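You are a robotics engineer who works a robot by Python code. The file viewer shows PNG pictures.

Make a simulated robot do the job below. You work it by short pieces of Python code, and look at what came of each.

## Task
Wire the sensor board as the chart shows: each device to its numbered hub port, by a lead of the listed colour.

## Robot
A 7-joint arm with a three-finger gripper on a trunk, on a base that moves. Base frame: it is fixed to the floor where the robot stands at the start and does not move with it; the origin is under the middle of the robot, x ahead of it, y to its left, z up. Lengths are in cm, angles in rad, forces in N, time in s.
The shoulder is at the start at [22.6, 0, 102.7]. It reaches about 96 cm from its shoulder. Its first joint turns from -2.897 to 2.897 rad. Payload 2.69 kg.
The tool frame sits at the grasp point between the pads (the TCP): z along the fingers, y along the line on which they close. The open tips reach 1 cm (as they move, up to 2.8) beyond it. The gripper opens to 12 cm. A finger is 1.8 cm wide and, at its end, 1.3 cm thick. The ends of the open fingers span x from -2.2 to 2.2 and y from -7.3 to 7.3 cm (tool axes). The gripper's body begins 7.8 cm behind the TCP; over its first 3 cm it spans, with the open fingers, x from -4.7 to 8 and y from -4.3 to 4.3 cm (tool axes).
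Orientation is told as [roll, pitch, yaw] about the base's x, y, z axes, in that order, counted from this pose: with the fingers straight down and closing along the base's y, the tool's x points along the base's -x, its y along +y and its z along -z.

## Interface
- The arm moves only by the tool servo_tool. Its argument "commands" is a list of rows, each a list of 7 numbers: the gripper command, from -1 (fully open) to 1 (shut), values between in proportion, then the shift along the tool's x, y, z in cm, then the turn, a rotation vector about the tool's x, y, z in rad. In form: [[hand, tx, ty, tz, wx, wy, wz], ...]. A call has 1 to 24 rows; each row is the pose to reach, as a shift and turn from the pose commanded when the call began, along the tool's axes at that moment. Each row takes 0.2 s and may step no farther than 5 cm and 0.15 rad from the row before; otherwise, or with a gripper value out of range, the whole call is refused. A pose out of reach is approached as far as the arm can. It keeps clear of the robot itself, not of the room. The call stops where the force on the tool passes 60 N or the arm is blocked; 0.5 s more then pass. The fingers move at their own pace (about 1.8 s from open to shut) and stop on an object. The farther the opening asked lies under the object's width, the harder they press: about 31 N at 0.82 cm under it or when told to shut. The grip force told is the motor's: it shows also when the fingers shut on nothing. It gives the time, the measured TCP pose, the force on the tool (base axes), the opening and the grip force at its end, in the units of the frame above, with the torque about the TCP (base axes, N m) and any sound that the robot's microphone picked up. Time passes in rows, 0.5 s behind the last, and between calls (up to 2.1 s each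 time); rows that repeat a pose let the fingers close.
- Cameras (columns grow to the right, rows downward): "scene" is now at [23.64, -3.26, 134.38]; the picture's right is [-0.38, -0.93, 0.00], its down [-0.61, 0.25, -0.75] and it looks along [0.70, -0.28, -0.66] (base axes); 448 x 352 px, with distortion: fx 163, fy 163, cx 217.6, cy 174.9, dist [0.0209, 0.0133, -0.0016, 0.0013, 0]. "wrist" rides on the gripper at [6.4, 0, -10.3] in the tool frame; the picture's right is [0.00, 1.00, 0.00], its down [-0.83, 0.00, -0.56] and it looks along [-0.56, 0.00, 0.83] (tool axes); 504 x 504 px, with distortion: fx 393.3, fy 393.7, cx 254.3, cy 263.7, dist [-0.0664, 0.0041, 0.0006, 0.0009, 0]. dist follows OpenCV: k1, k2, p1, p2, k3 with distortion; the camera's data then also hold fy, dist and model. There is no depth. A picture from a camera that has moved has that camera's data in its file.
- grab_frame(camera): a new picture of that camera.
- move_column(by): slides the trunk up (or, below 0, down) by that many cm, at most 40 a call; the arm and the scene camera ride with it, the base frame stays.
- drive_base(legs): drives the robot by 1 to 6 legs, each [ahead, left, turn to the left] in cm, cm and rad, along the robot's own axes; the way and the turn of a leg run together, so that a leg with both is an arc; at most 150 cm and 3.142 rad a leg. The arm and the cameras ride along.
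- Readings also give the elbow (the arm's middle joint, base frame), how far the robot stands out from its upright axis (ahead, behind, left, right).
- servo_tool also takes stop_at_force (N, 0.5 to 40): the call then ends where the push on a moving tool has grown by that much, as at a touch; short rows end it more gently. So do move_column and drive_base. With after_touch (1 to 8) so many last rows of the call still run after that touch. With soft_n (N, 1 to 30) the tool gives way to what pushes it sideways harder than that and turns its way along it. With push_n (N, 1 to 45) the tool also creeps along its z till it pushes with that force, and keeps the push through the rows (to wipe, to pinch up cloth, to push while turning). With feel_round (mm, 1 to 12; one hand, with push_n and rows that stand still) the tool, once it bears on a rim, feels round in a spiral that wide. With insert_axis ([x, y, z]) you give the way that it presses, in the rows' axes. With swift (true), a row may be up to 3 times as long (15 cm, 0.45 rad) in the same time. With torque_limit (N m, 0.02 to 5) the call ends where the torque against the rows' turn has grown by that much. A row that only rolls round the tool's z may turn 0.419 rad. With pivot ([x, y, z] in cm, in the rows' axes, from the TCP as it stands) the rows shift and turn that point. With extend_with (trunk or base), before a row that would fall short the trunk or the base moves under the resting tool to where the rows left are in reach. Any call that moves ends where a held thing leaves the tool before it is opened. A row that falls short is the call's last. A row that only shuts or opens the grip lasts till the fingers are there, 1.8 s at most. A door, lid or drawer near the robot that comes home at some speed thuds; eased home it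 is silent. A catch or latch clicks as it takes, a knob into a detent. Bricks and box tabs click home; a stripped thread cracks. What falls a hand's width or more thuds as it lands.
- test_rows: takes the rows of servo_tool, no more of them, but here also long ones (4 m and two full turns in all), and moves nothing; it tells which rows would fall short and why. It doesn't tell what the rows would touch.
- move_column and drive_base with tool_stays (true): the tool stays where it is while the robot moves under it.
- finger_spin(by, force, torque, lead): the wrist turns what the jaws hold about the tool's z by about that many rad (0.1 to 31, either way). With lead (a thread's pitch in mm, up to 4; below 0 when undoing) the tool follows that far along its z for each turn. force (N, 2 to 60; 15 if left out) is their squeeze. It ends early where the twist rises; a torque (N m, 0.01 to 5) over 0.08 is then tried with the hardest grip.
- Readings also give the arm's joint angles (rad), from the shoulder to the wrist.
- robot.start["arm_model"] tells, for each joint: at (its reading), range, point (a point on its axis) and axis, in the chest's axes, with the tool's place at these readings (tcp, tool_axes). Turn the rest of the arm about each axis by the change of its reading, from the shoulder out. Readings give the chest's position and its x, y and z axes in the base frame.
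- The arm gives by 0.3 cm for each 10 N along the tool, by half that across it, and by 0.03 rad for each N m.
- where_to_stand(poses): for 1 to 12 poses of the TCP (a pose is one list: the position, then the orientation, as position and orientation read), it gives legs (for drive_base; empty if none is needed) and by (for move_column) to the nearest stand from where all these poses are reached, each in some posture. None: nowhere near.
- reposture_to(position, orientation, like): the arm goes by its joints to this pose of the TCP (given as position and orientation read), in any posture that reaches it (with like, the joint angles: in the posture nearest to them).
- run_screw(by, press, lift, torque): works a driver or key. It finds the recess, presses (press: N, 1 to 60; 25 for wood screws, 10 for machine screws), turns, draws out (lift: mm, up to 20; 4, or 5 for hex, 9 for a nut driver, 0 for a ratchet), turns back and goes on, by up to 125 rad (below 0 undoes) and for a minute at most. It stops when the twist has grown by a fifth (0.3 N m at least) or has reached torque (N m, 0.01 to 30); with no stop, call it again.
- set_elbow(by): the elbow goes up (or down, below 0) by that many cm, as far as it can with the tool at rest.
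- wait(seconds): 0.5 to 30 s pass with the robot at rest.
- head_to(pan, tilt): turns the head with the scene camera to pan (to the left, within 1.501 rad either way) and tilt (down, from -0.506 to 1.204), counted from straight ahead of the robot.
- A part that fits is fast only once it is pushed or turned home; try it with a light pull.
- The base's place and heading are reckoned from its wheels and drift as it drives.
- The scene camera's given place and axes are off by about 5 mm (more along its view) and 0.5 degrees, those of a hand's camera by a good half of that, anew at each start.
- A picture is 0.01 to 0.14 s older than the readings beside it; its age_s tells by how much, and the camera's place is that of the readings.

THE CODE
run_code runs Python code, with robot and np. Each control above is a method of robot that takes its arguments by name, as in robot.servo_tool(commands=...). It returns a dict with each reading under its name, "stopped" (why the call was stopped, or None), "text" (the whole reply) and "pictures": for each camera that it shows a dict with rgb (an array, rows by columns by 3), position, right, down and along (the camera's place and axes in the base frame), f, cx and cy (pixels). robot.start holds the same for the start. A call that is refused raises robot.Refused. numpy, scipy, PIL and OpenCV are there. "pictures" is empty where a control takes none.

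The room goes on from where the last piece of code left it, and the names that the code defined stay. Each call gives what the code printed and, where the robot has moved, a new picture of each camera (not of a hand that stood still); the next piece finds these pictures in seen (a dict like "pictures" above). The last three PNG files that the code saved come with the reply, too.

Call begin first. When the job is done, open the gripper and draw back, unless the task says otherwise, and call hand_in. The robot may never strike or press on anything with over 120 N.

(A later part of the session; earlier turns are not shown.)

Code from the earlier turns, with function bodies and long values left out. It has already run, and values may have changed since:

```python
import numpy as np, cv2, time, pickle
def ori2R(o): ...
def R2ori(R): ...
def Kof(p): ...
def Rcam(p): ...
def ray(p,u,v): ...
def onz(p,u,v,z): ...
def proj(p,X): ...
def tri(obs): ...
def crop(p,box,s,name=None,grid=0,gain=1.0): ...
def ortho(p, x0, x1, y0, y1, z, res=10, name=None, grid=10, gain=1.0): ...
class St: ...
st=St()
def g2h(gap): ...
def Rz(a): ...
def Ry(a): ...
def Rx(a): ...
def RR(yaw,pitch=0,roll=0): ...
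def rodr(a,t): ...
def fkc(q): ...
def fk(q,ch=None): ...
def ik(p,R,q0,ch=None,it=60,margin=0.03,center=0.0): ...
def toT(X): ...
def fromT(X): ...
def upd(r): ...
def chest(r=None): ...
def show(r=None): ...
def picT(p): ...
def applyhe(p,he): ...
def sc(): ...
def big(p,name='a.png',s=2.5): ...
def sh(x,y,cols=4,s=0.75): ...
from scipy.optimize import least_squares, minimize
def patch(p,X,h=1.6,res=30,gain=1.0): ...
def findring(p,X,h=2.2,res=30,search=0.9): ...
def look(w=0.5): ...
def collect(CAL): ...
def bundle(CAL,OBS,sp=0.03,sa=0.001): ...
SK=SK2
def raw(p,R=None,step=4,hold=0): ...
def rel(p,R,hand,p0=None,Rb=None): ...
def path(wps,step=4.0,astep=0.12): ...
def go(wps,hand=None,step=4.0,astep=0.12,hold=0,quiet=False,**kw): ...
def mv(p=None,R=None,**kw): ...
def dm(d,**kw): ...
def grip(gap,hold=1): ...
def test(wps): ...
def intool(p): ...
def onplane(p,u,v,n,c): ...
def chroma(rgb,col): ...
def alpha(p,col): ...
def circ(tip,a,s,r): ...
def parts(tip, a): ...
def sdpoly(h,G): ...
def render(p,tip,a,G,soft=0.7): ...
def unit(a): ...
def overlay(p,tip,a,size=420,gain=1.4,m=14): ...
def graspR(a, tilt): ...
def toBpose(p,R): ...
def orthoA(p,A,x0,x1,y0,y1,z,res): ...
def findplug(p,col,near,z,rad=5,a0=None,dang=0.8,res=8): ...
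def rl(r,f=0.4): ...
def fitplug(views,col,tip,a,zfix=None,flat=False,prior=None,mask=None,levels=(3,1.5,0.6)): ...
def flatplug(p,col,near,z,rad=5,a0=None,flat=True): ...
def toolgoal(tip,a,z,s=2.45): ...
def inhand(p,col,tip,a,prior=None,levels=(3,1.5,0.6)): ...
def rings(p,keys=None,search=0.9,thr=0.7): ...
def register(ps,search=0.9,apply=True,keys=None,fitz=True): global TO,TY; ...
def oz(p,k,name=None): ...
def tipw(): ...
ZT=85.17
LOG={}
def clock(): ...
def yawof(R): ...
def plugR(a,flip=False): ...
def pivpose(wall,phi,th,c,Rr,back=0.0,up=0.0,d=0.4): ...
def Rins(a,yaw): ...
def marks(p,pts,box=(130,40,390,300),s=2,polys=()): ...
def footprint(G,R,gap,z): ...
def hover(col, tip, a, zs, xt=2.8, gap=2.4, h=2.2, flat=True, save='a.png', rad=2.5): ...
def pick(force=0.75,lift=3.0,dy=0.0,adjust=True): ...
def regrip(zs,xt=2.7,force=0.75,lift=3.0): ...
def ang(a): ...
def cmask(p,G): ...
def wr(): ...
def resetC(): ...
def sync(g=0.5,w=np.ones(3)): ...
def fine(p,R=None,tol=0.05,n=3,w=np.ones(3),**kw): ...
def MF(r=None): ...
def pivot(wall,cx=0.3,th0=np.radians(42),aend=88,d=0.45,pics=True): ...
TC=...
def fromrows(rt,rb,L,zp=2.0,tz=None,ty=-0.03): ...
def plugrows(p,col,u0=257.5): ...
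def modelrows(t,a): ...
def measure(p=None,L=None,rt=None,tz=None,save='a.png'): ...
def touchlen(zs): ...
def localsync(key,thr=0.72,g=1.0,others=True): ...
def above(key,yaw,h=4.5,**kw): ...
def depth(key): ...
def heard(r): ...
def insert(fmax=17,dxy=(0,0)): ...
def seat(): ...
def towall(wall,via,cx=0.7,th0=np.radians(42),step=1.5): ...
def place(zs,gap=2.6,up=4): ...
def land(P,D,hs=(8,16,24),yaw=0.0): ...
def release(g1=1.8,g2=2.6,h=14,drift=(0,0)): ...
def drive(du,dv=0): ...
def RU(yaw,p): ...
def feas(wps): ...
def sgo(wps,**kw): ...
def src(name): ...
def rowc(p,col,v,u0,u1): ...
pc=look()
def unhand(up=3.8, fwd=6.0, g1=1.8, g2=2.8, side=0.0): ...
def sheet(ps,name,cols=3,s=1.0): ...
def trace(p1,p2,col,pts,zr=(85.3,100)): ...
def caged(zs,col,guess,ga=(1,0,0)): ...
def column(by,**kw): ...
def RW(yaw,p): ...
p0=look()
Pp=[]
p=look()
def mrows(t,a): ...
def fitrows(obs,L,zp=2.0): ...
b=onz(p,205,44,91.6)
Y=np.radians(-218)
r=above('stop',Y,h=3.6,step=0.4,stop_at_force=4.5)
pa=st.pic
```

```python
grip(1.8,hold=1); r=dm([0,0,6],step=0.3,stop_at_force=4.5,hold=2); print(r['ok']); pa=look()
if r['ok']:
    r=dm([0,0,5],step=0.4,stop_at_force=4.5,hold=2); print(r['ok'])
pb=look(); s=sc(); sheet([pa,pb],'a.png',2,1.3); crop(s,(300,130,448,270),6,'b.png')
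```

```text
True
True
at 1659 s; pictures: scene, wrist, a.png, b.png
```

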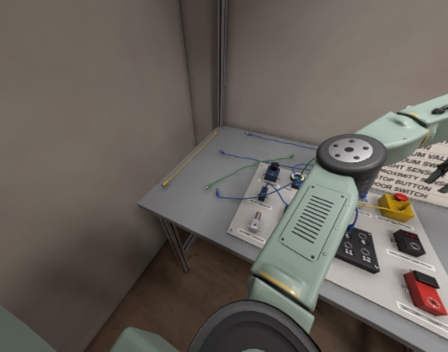

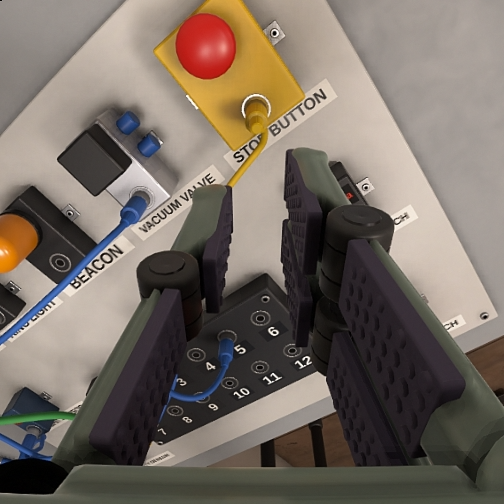

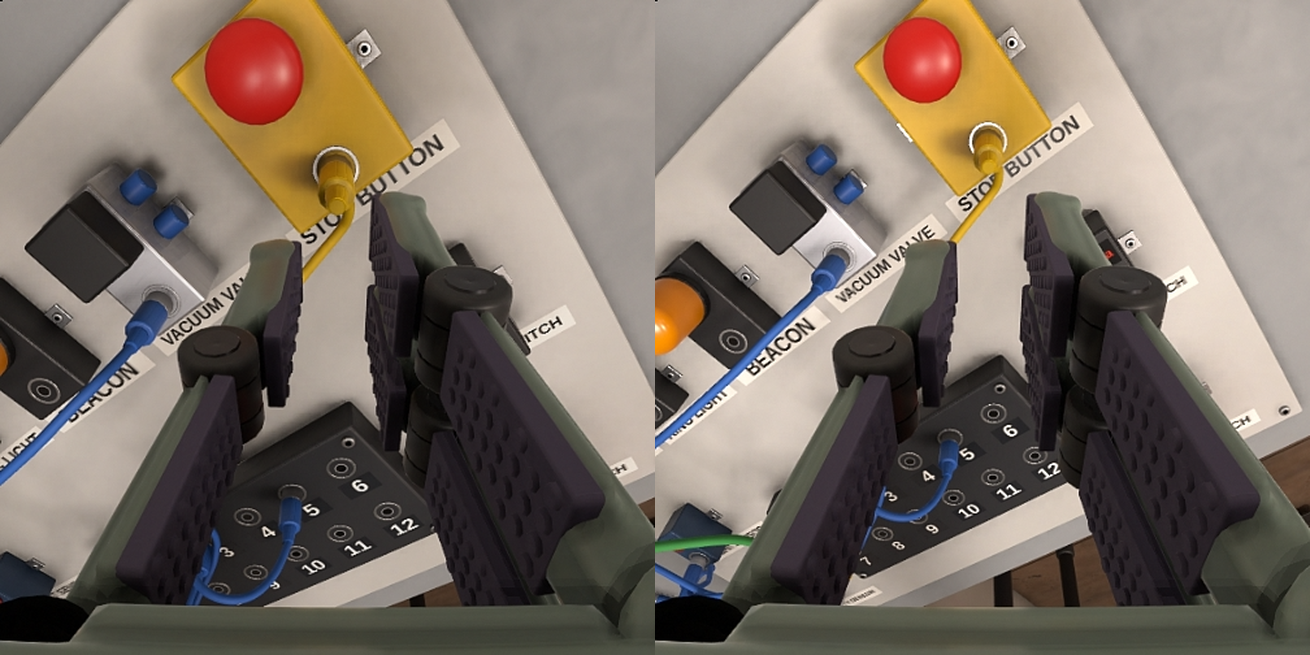

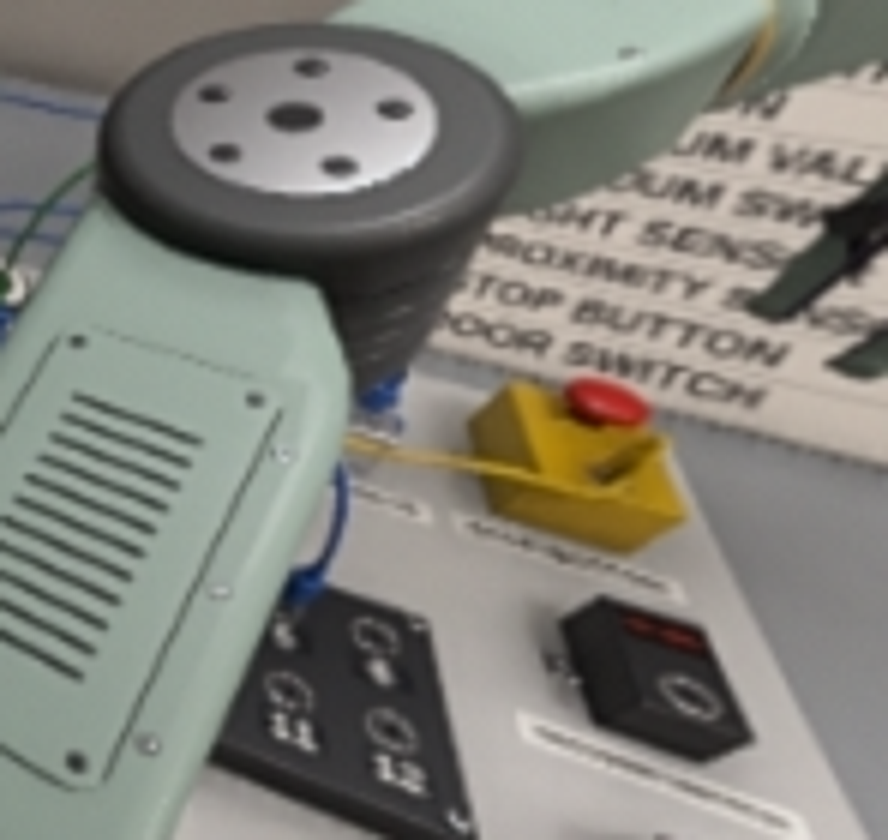

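```python
r=sgo([(np.array([26,-80,110.]),RW(-200,0.1)),(np.array([18,-78,108.]),RW(-100,0.05)),(np.array([12,-78,104.]),RW(0,0))],step=2,astep=0.12,hold=1,hand=g2h(8)); pa=look()
r=sgo([(np.array([8,-86,100.]),RW(0,0))],step=2,hold=1); pb=look()
r=sgo([(np.array([10,-62,110.]),RW(0,0.15))],step=2,hold=1); pc=look()
r=sgo([(np.array([12,-35,110.]),RW(0,0.15))],step=2.5,hold=1); pd=look(); s=sc()
for x in (pa,pb,pc): print({k:(v[0]-SK[k]).round(2).tolist() for k,v in rings(x,[k for k in SK if k not in st.used],0.8).items()})
sheet([pa,pb,pc,pd],'a.png',2,1.25); crop(s,(200,110,448,320),5,'b.png')
```

```text
would fall short: row 3 (row 3: joint 6, 7 at its end (1 is at the shoulder); short by 2.4 cm and 1.606 rad; another posture of the arm reaches the last pose; with extend_with the robot looks for a place from which the rows are in reach)
Traceback (most recent call last):
  File "code168", line 1, in <module>
    r=sgo([(np.array([26,-80,110.]),RW(-200,0.1)),(np.array([18,-78,108.]),RW(-100,0.05)),(np.array([12,-78,104.]),RW(0,0))],step=2,astep=0.12,hold=1,hand=g2h(8)); pa=look()
  File "code96", line 4, in sgo
    if not feas(wps): test(wps); raise RuntimeError('not feasible')
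                                 ^^^^^^^^^^^^^^^^^^^^^^^^^^^^^^^^^^
RuntimeError: not feasible
at 1659 s; pictures: scene, wrist
```

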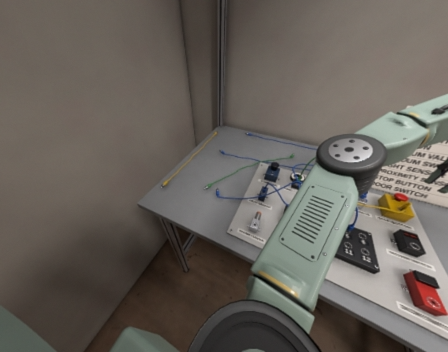

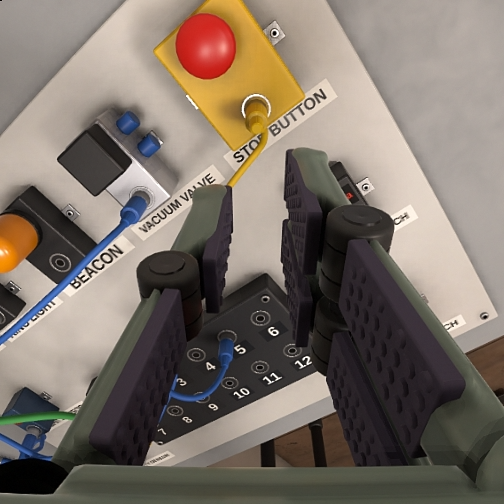

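```python
r=sgo([(np.array([26,-80,110.]),RW(-200,0.1)),(np.array([18,-78,108.]),RW(-100,0.05))],step=2,astep=0.12,hand=g2h(8))
r=sgo([(np.array([12,-78,104.]),RW(0,0))],step=2,astep=0.12,hold=1); pa=look()
r=sgo([(np.array([8,-86,100.]),RW(0,0))],step=2,hold=1); pb=look()
r=sgo([(np.array([10,-62,110.]),RW(0,0.15))],step=2,hold=1); pc=look()
r=sgo([(np.array([12,-35,110.]),RW(0,0.15))],step=2.5,hold=1); pd=look(); s=sc()
for x in (pa,pb,pc): print({k:(v[0]-SK[k]).round(2).tolist() for k,v in rings(x,[k for k in SK if k not in st.used],0.8).items()})
sheet([pa,pb,pc,pd],'a.png',2,1.25); crop(s,(200,110,448,320),5,'b.png')
```

```text
{'p6': [0.23, 0.13, 0.0], 'p12': [0.19, 0.15, 0.0], 'vsw': [0.2, 0.03, 0.0], 'beacon': [-0.53, 0.66, 0.0], 'door': [0.1, 0.08, 0.0], 'p10': [0.22, 0.2, 0.0]}
{'vsw': [0.15, -0.02, 0.0], 'door': [0.07, -0.04, 0.0]}
{'p6': [0.18, -0.0, 0.0], 'p12': [0.15, 0.01, 0.0], 'vsw': [0.16, -0.06, 0.0], 'beacon': [0.27, 0.01, 0.0], 'p8': [0.19, 0.09, 0.0], 'p9': [0.19, 0.07, 0.0], 'p4': [0.19, 0.03, 0.0], 'p10': [0.17, 0.05, 0.0], 'p11': [0.16, 0.03, 0.0]}
at 1677 s; pictures: scene, wrist, a.png, b.png
```

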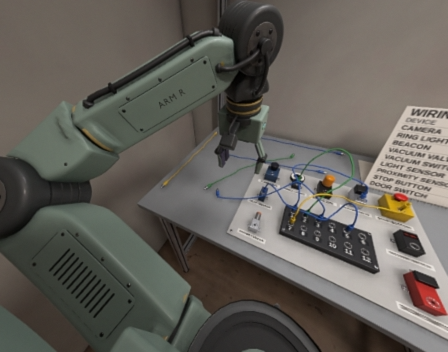

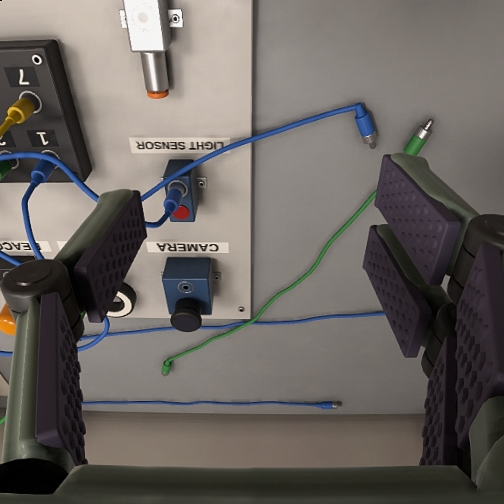

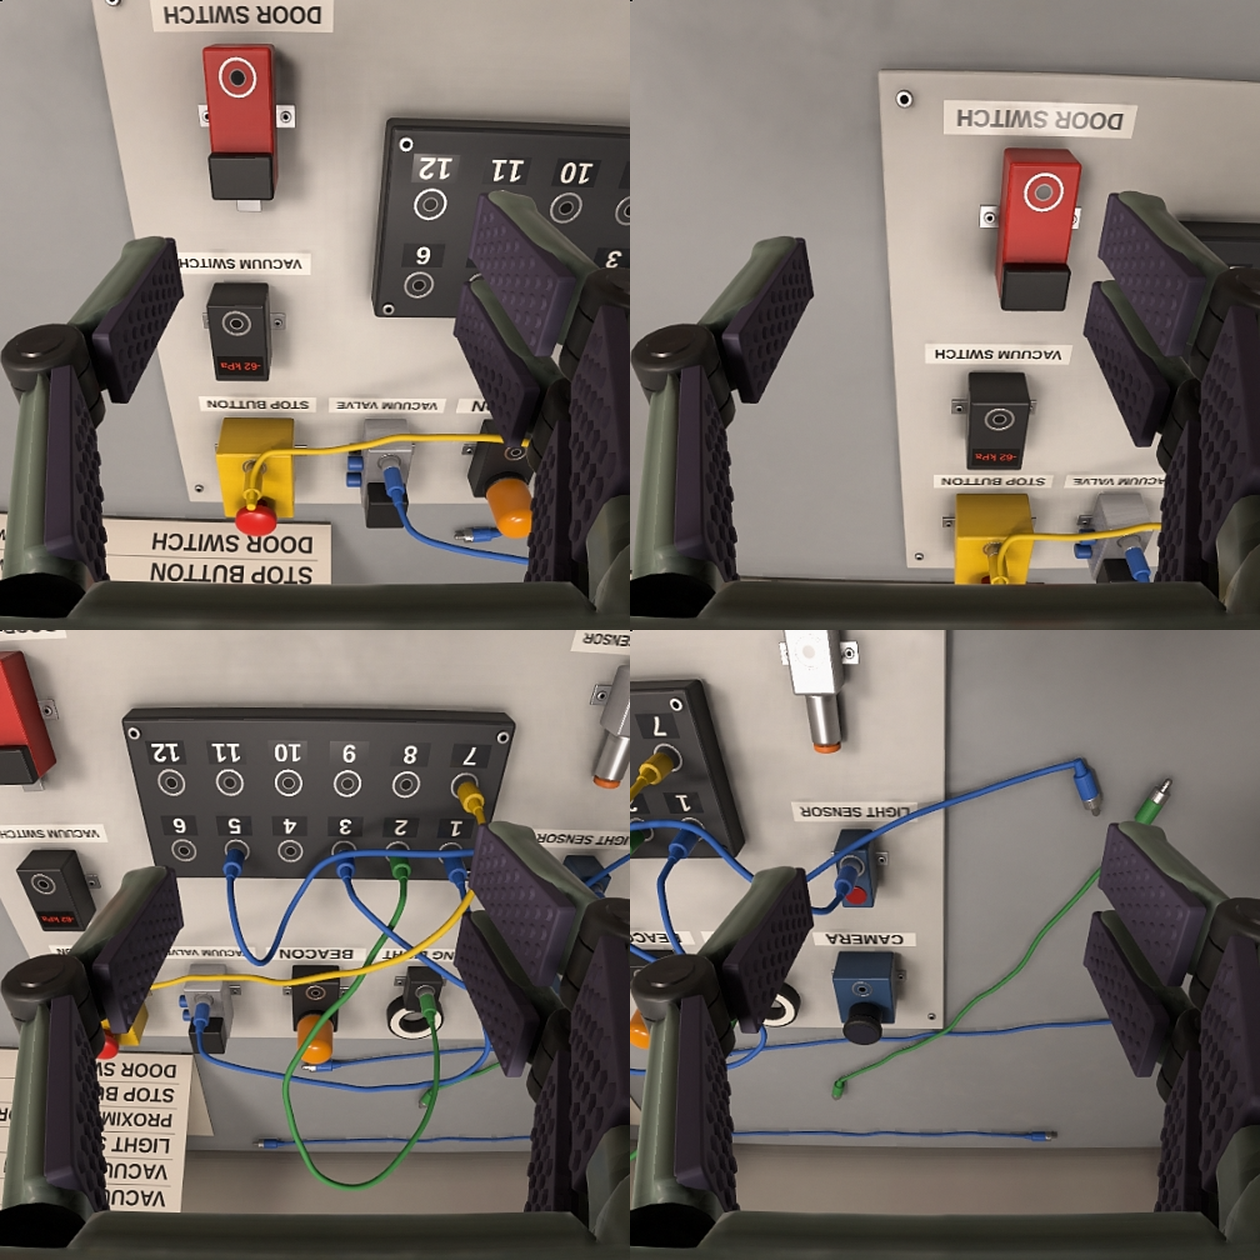

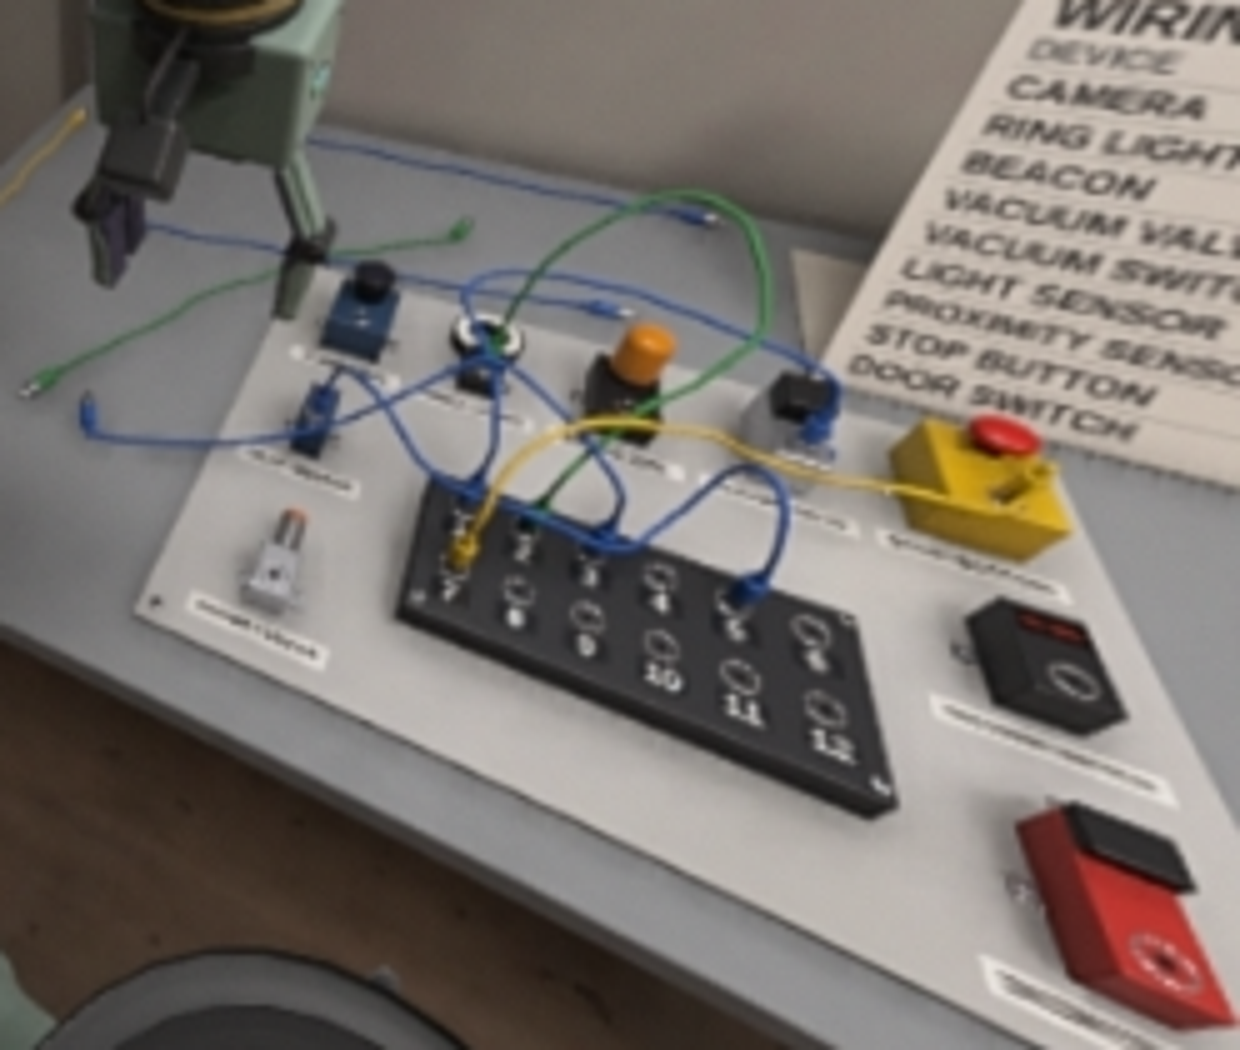

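```python
SK['door']=np.array([8.41,-81.70,88.86]); SK['prox']=np.array([9.1,-42.8,88.7])
x=register([pc,pb],search=0.6,keys=['p4','p6','p8','p9','p10','p11','p12','vsw','door'],fitz=False); resetC()
p=look(); c0=onz(p,417,142,85.8); print(c0.round(2))
tip,a,e,s_=flatplug(p,'g',c0[:2],85.8,rad=3,a0=[-0.9,0.4]); print(tip.round(2),a.round(3),e,s_)
r=sgo([(np.array([c0[0],c0[1],98.]),RR(-0.4,0))],step=2.5,hand=g2h(3))
h=hover('g',tip,a,ZT,xt=3.05,gap=2.3); show()
```

```text
register: n 10 shift [0.168 0.014 0.   ] yaw -0.0014 med px 0.12 max 1.6
[ 19.38 -20.2   85.8 ]
[ 17.15 -19.44  85.8 ] [-0.939  0.343  0.002] 0.25520652122252846 0.5991598765055338
   plug [ 17.2  -19.43  85.81] [-0.931  0.365  0.005] e 0.014 s 0.85
t 1681.6 p [ 19.72 -20.39  90.06] ori [-0.002  0.005 -0.349] F [-0.3 -0.1  0.4] T [-0.02  0.03  0.02] gap 3.0 gf 0.1
   q [-1.487, 1.7, 1.422, 1.787, -1.733, -1.691, 0.04] elb [-15.3 -12.7 109.1] trunk 0.2 STOP None
   + mean force [-0.61, -0.23, 0.07]
at 1682 s; pictures: scene, wrist, a.png
```

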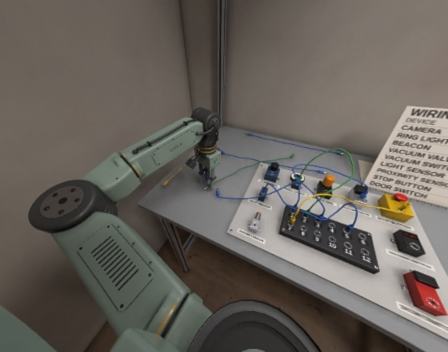

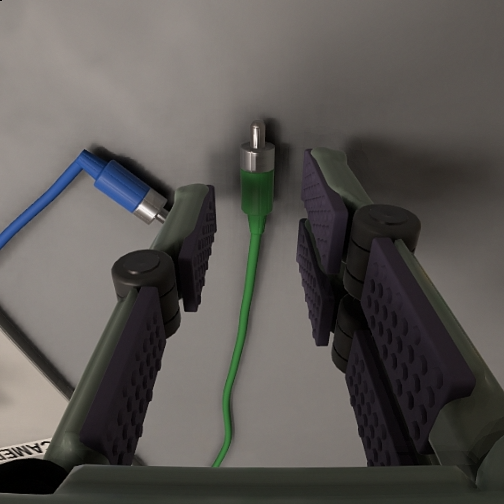

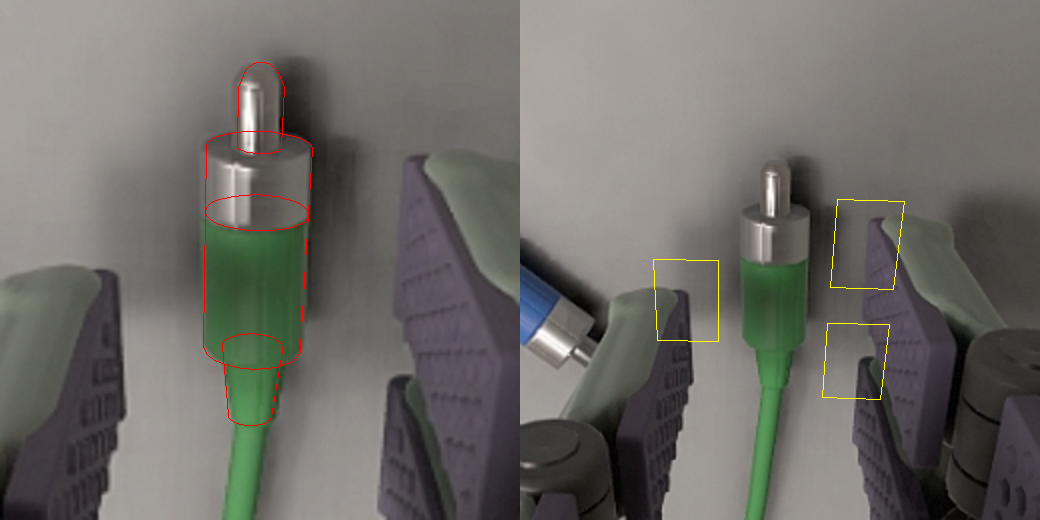

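```python
t,aa=pick(); overlay(intool(st.pic),t,aa,450).save('a.png')
if 2.85<t[0]<3.3 and t[2]<2.2:
    r=sgo([(np.array([11,-14,97.]),RW(-25,0.05)),(np.array([5,-9,104.]),RW(-25,0.15))],step=1.0,hold=1); s1=sc()
    r=sgo([(np.array([5,-10,116.]),RW(-25,0.5))],step=1.0,astep=0.06,hold=1); s2=sc(); show()
    sheet([crop(x,(150,100,320,250),4.5) for x in (s1,s2)],'b.png',2)
```

```text
touch: tips over surface 0.29 stopped True
   caged [3.16 0.09 2.17] [ 1.    0.04 -0.01] 0.029
   gap 1.28 gf 16.8
   in hand [ 3.15 -0.    2.15] [ 1.   -0.   -0.02] 0.037 gap 1.28
t 1700.0 p [  5.03 -10.16 116.02] ori [ 0.226 -0.448 -0.486] F [-0.2  0.6  0.3] T [ 0.01  0.01 -0.03] gap 1.28 gf 16.3
   q [-2.037, 1.831, 0.894, 1.71, -2.046, -1.674, 0.527] elb [-34.8 -16.2 115. ] trunk 0.0 STOP None
   + ok True
at 1700 s; pictures: scene, wrist, a.png, b.png
```

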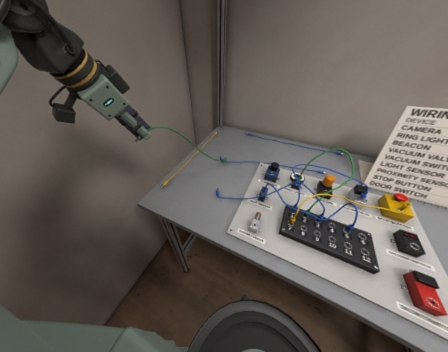

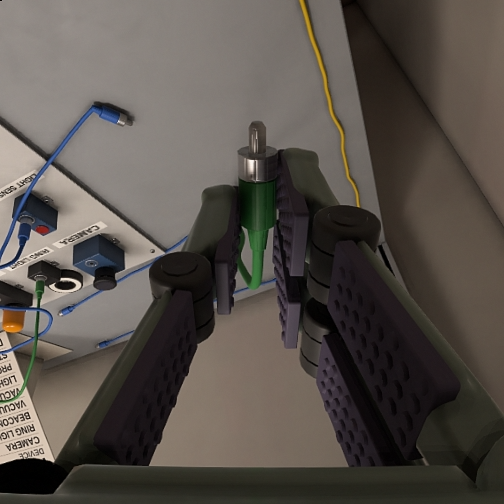

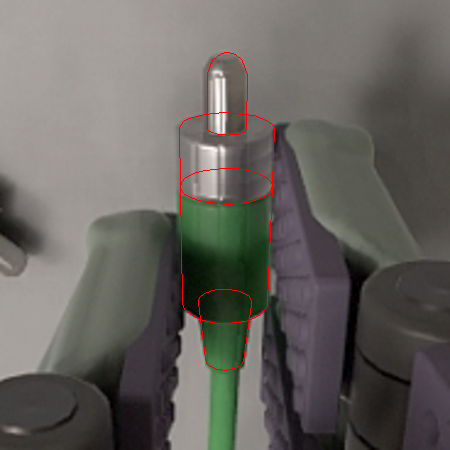

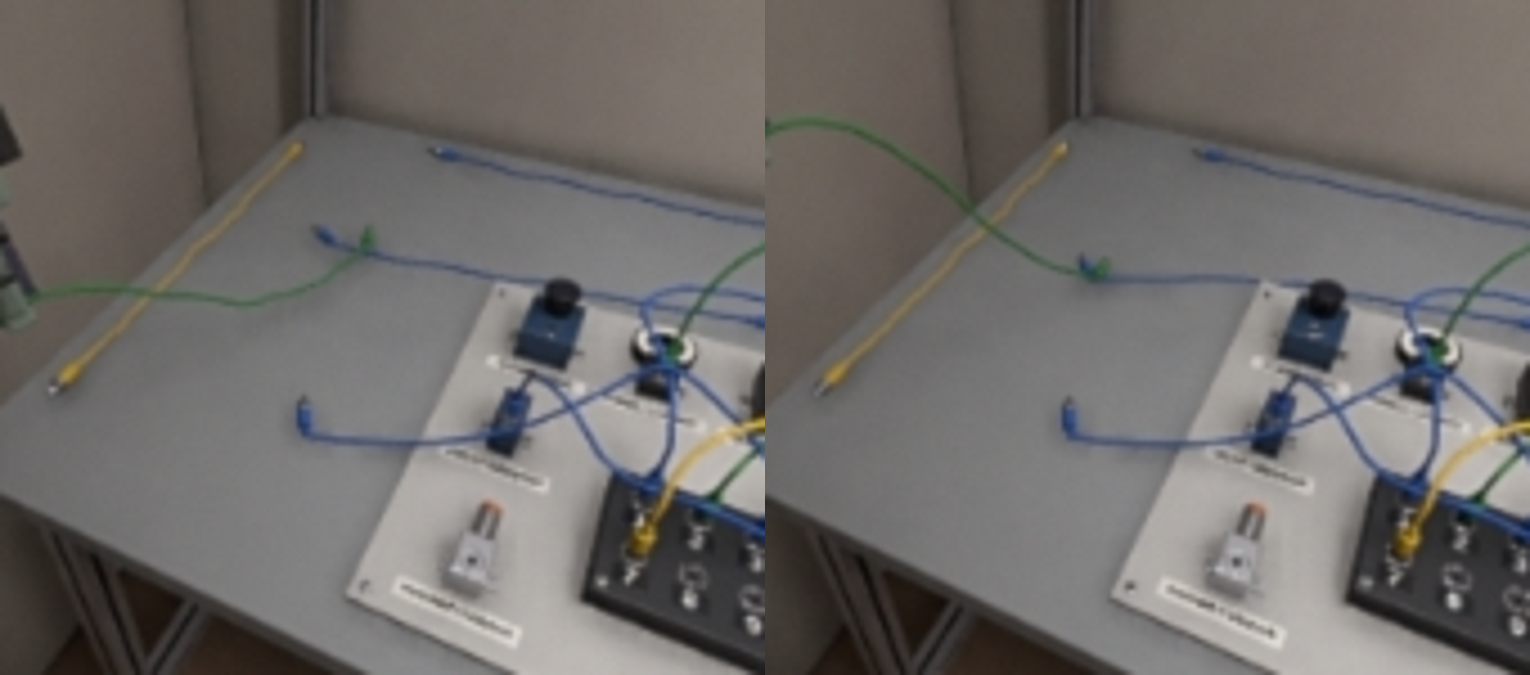

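```python
r=sgo([(np.array([16,-13,126.]),RW(-15,0.7)),(np.array([23,-14,135.]),RW(-5,0.8))],step=1.0,astep=0.06,hold=3); s1=sc(); show()
crop(s1,(150,60,320,230),6,'b.png',grid=10)
```

```text
t 1706.9 p [ 22.97 -14.17 135.06] ori [ 0.096 -0.789 -0.124] F [-1.3 -0.4  0.4] T [-0.01  0.03  0.02] gap 1.28 gf 16.5
   q [-1.363, 1.997, 0.639, 1.115, -1.648, -1.772, 0.084] elb [-13.3 -17.6 121.2] trunk 0.0 STOP None
   + mean force [0.07, 0.24, 0.16]
   + ok True
at 1707 s; pictures: scene, wrist, b.png
```

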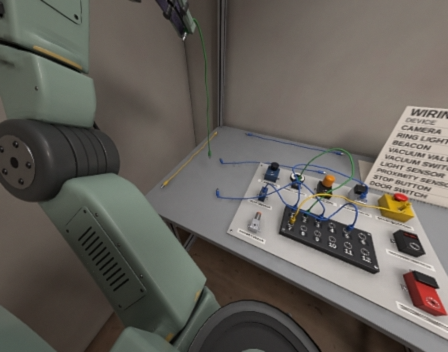

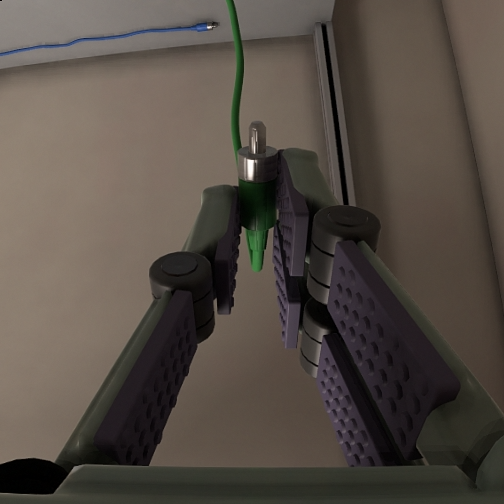

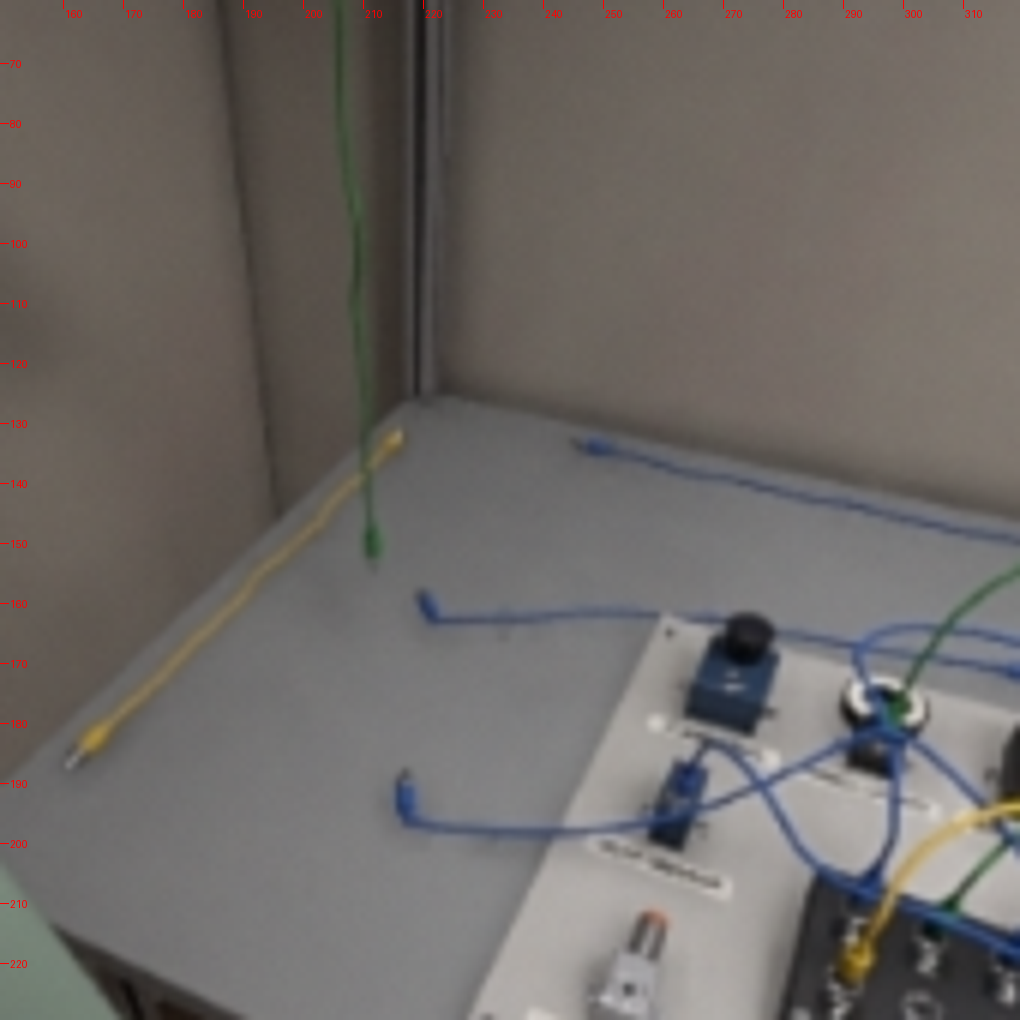

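```python
W=[(np.array([28,-10,135.]),RW(0,0.8)),(np.array([26,-13,130.]),RW(10,0.8)),(np.array([18,-25,122.]),RW(35,0.5)),(np.array([10,-35,109.]),RW(60,0.15))]
r=sgo(W[:1],step=0.7,astep=0.06,hold=4); r=sgo(W[1:],step=1.0,astep=0.06,hold=1); s1=sc()
PLf=((8.95,-41.55,88.55),np.pi/2)
towall(PLf,[(np.array([8.9,-38,99.]),RR(np.pi/2,-0.5))]); show()
p=look(); s=sc(); big(p,'a.png',1.6)
sheet([crop(x,(150,100,350,260),4) for x in (s1,s)],'b.png',2)
```

```text
t 1727.0 p [  8.8  -40.09  94.01] ori [ 0.003 -0.734  1.573] F [-0.4 -0.6 -0.7] T [-0.01 -0.02  0.  ] gap 1.28 gf 16.4
   q [-1.035, 2.101, 1.496, 2.416, -1.817, -1.941, -2.89] elb [ -2.8 -23.4 122.6] trunk 0.0 STOP None
   + ok True
at 1728 s; pictures: scene, wrist, a.png, b.png
```

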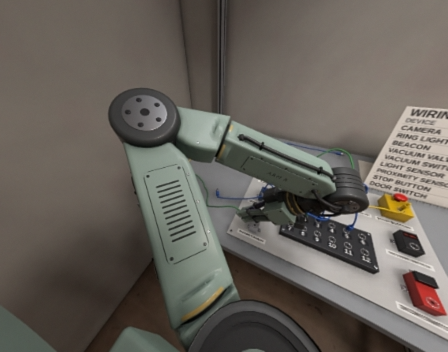

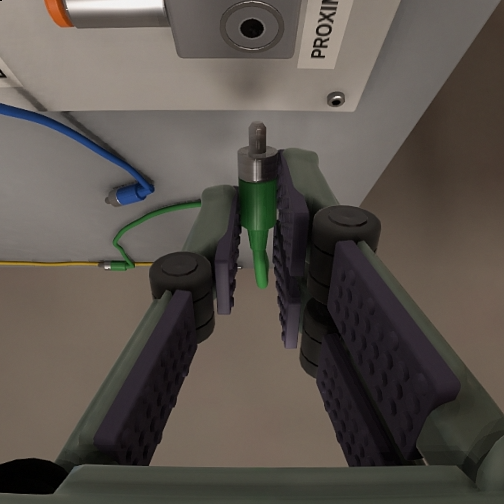

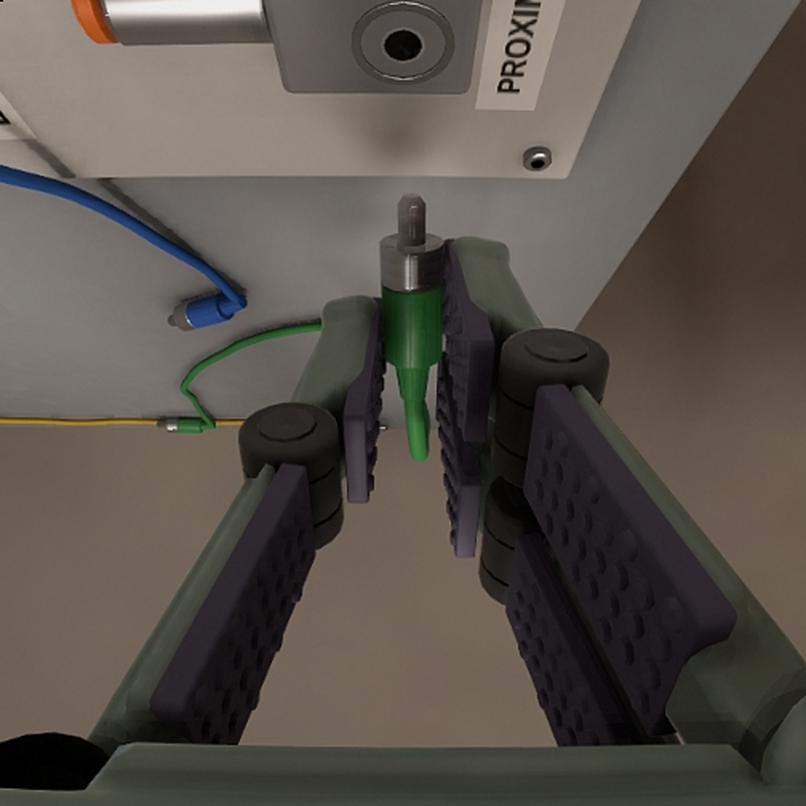

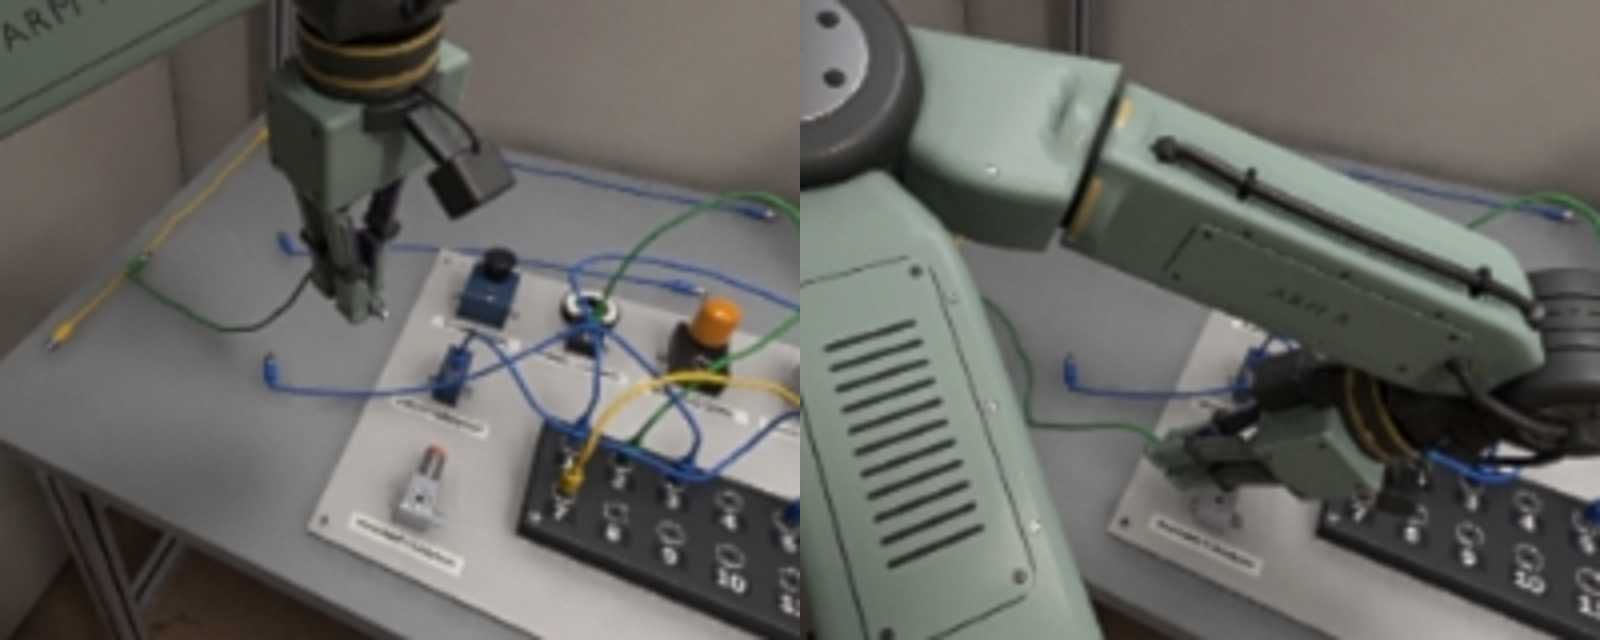

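```python
e1,e2=onz(p,180,57.5,88.55),onz(p,292,58,88.55); print(e1.round(2),e2.round(2))
Wl=((e2[0]+0.95,(e1[1]+e2[1])/2,88.55),np.pi/2)
st.H=(np.array([3.17,0,2.05]),unit([1,0,-0.02]))
seq=pivot(Wl,aend=82); show()
if seq:
    st.L-=0.12; sheet(seq,'b.png',3,0.8); t,a=measure()
```

```text
[ 11.19 -41.68  88.55] [  7.76 -41.67  88.55]
   piv 0.2 F [-0.6  8.   2. ] gap 1.28
   piv 0.45 F [-0.9  4.6 -0.7] gap 1.28
   piv 0.72 F [0.2 5.6 0. ] gap 1.28
   piv 1.0 F [-0.4  4.4 -0.1] gap 1.28
t 1739.0 p [  8.81 -40.18  94.64] ori [ 0.    -0.139  1.57 ] F [ 0.3  0.4 -0.3] T [0.02 0.01 0.01] gap 1.28 gf 17.3
   q [-1.419, 1.871, 1.215, 2.368, -1.955, -1.709, -2.564] elb [-13.2 -14.9 115.6] trunk 0.0 STOP None
   + ok True
   measure rows 193.2 166.4 uc 257.8 tip [0.85 0.   4.4 ] ang 91.2 pivot x 0.9 gap 1.28
at 1740 s; pictures: scene, wrist, b.png, a.png
```

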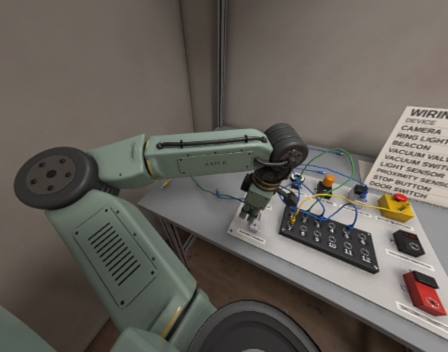

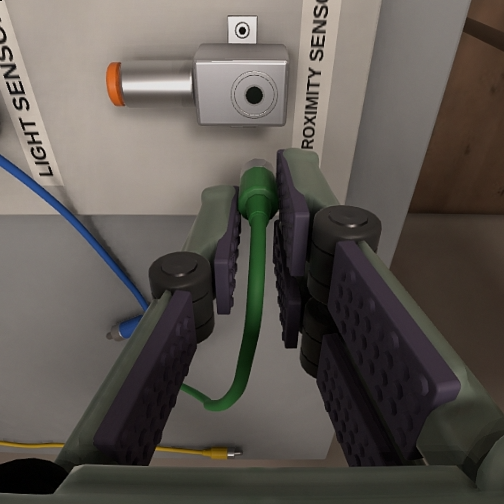

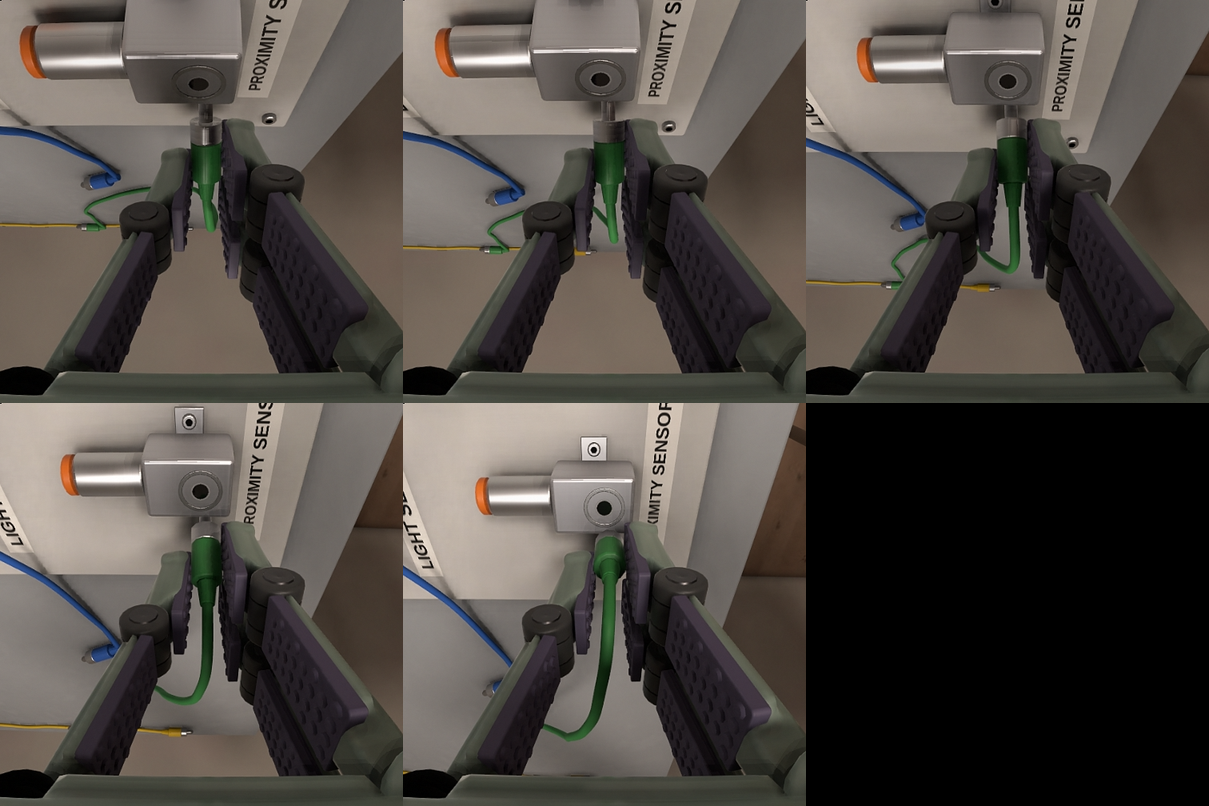

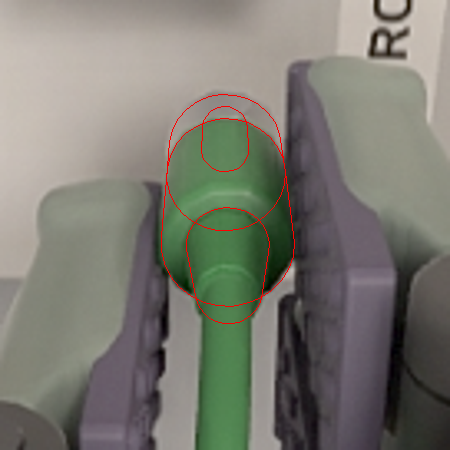

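```python
Y=np.radians(88)
r=sgo([(np.array([8.5,-43,98.]),RR(Y,0)),(np.array([9,-58.5,98.]),RR(Y,0))],step=1.0,hold=1)
r=sgo([(np.array([13.5,-59.5,97.]),RR(Y,0))],step=0.5,stop_at_force=5,hold=1)
r=above('p9',Y,h=3.6,step=0.5,stop_at_force=5); print(r['ok']); show()
t,a=measure(save='b.png'); big(st.pic,'a.png',1.6); s=sc(); crop(s,(150,100,400,290),4,'c.png')
```

```text
rings {'p9': np.float64(0.74), 'p4': np.float64(0.98), 'p10': np.float64(0.95)} off [-0.09 -0.1   0.  ] corr [0.03 0.03 0.14]
   rings {'p4': np.float64(0.98), 'p10': np.float64(0.96)} off [ 0.04 -0.22  0.  ] corr [ 0.06 -0.06  0.01]
True
t 1749.2 p [ 14.93 -59.73  96.33] ori [0.    0.02  1.534] F [-0.3 -0.1  1.2] T [0.   0.04 0.  ] gap 1.28 gf 16.9
   q [-0.864, 1.951, 1.306, 2.129, -2.035, -1.56, -2.841] elb [  2.5 -25.2 118.1] trunk 0.0 STOP None
   + ok True
   measure rows 193.1 166.2 uc 257.6 tip [ 0.85 -0.01  4.4 ] ang 91.2 pivot x 0.9 gap 1.28
at 1750 s; pictures: scene, wrist, b.png, a.png, c.png
```

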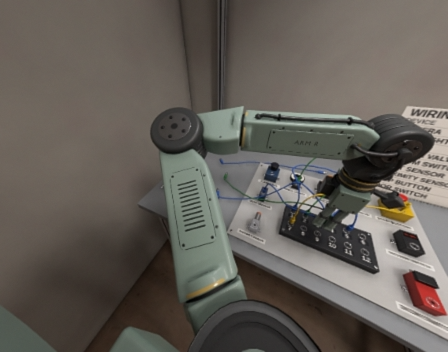

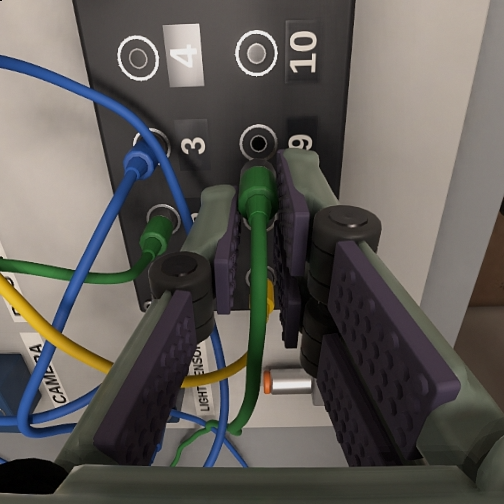

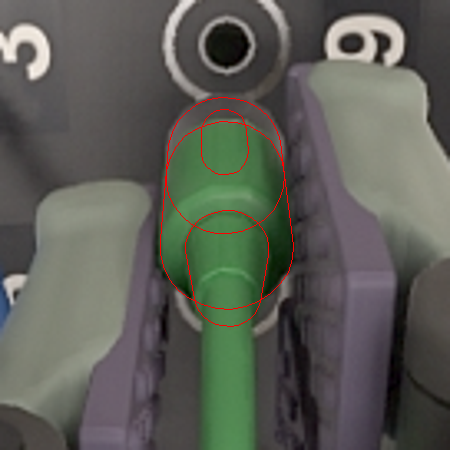

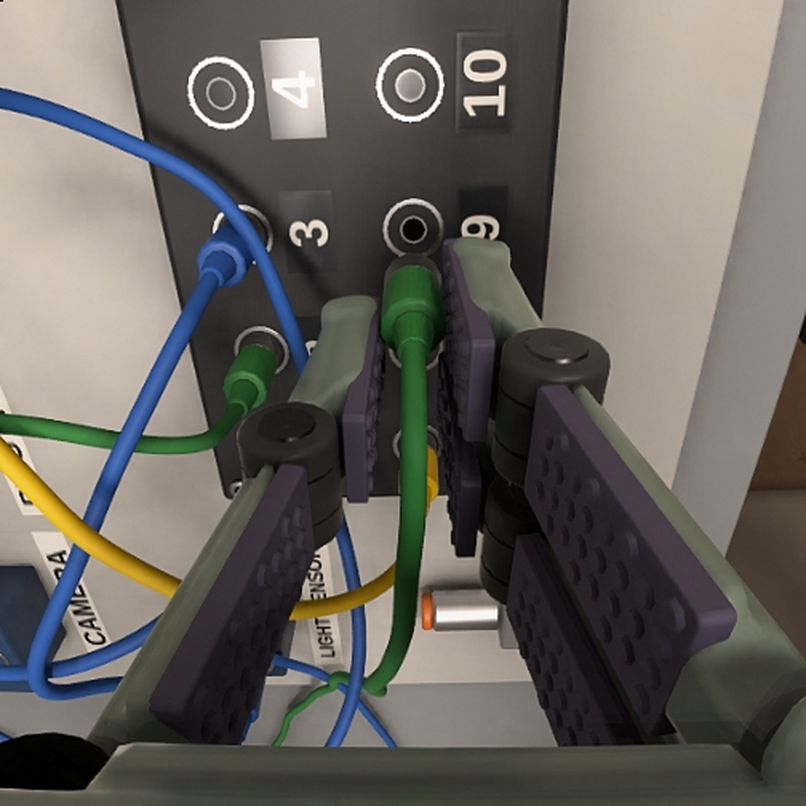

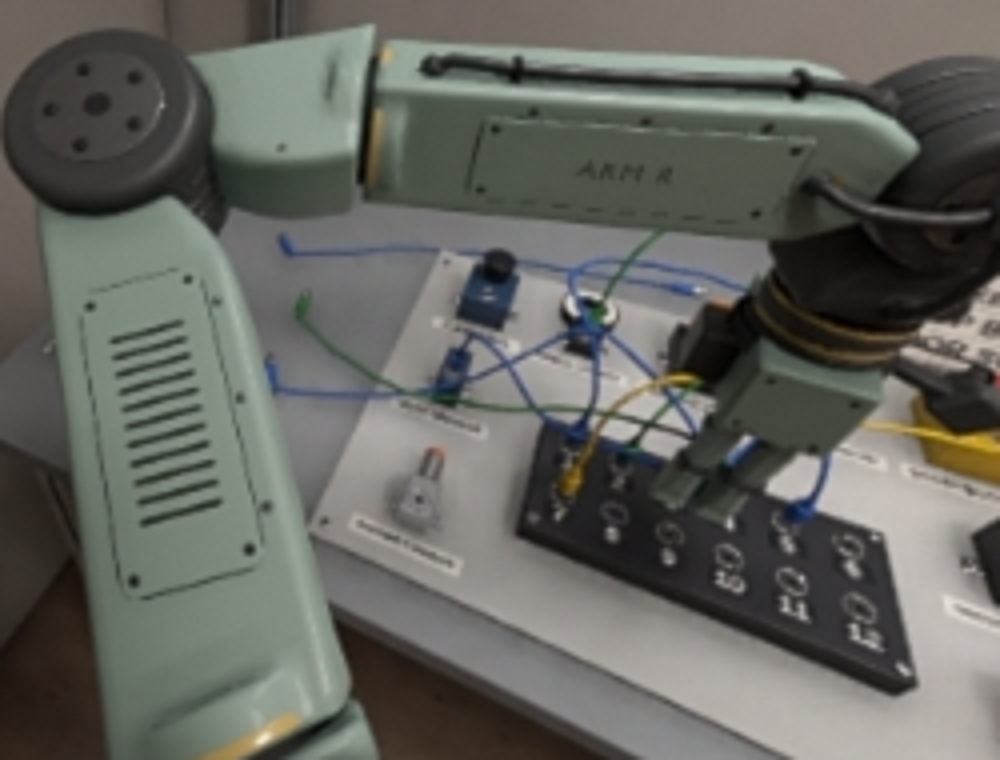

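```python
ok=insert(); show()
if ok:
    ok=seat(); print(ok)
if ok:
    ok=unhand(up=3.5,fwd=6.0,g2=2.4,side=1.5); pa=look()
    sheet([crop(st.post,(190,100,330,280),3.5),crop(pa,(0,0,504,504),1.25)],'a.png',2); s=sc(); crop(s,(150,100,400,290),4,'c.png')
```

```text
rings {'p4': np.float64(0.99), 'p10': np.float64(0.95)} off [ 0.04 -0.2   0.  ] corr [ 0.02  0.02 -0.08]
   SOUND heard snap
   depth,Fz,Fxy [(-0.08, -0.3, 0.4), (0.17, 1.4, 0.7), (0.22, 2.0, 0.5), (0.23, 3.8, 0.3), (0.26, 5.2, 0.9), (0.35, 7.9, 1.5), (0.57, 10.1, 1.1), (0.88, 8.1, 1.4)] snap True
t 1760.4 p [ 14.92 -59.42  91.87] ori [-0.002  0.022  1.542] F [1.1 1.  8.6] T [-0.06 -0.01  0.01] gap 1.28 gf 17.3
   q [-0.86, 1.909, 1.4, 2.183, -1.95, -1.487, -2.873] elb [  2.8 -24.6 116.3] trunk 0.0 STOP None
   + mean force [1.39, 0.02, 8.08]
   + heard snap
   + ok True
   pressed [ 0.5  0.9 12.6] depth 0.85
   pulled [-0.8 -0.9 -3.2] depth 0.88
True
   out True [-0.2  0.   0.2]
at 1777 s; pictures: scene, wrist, a.png, c.png
```

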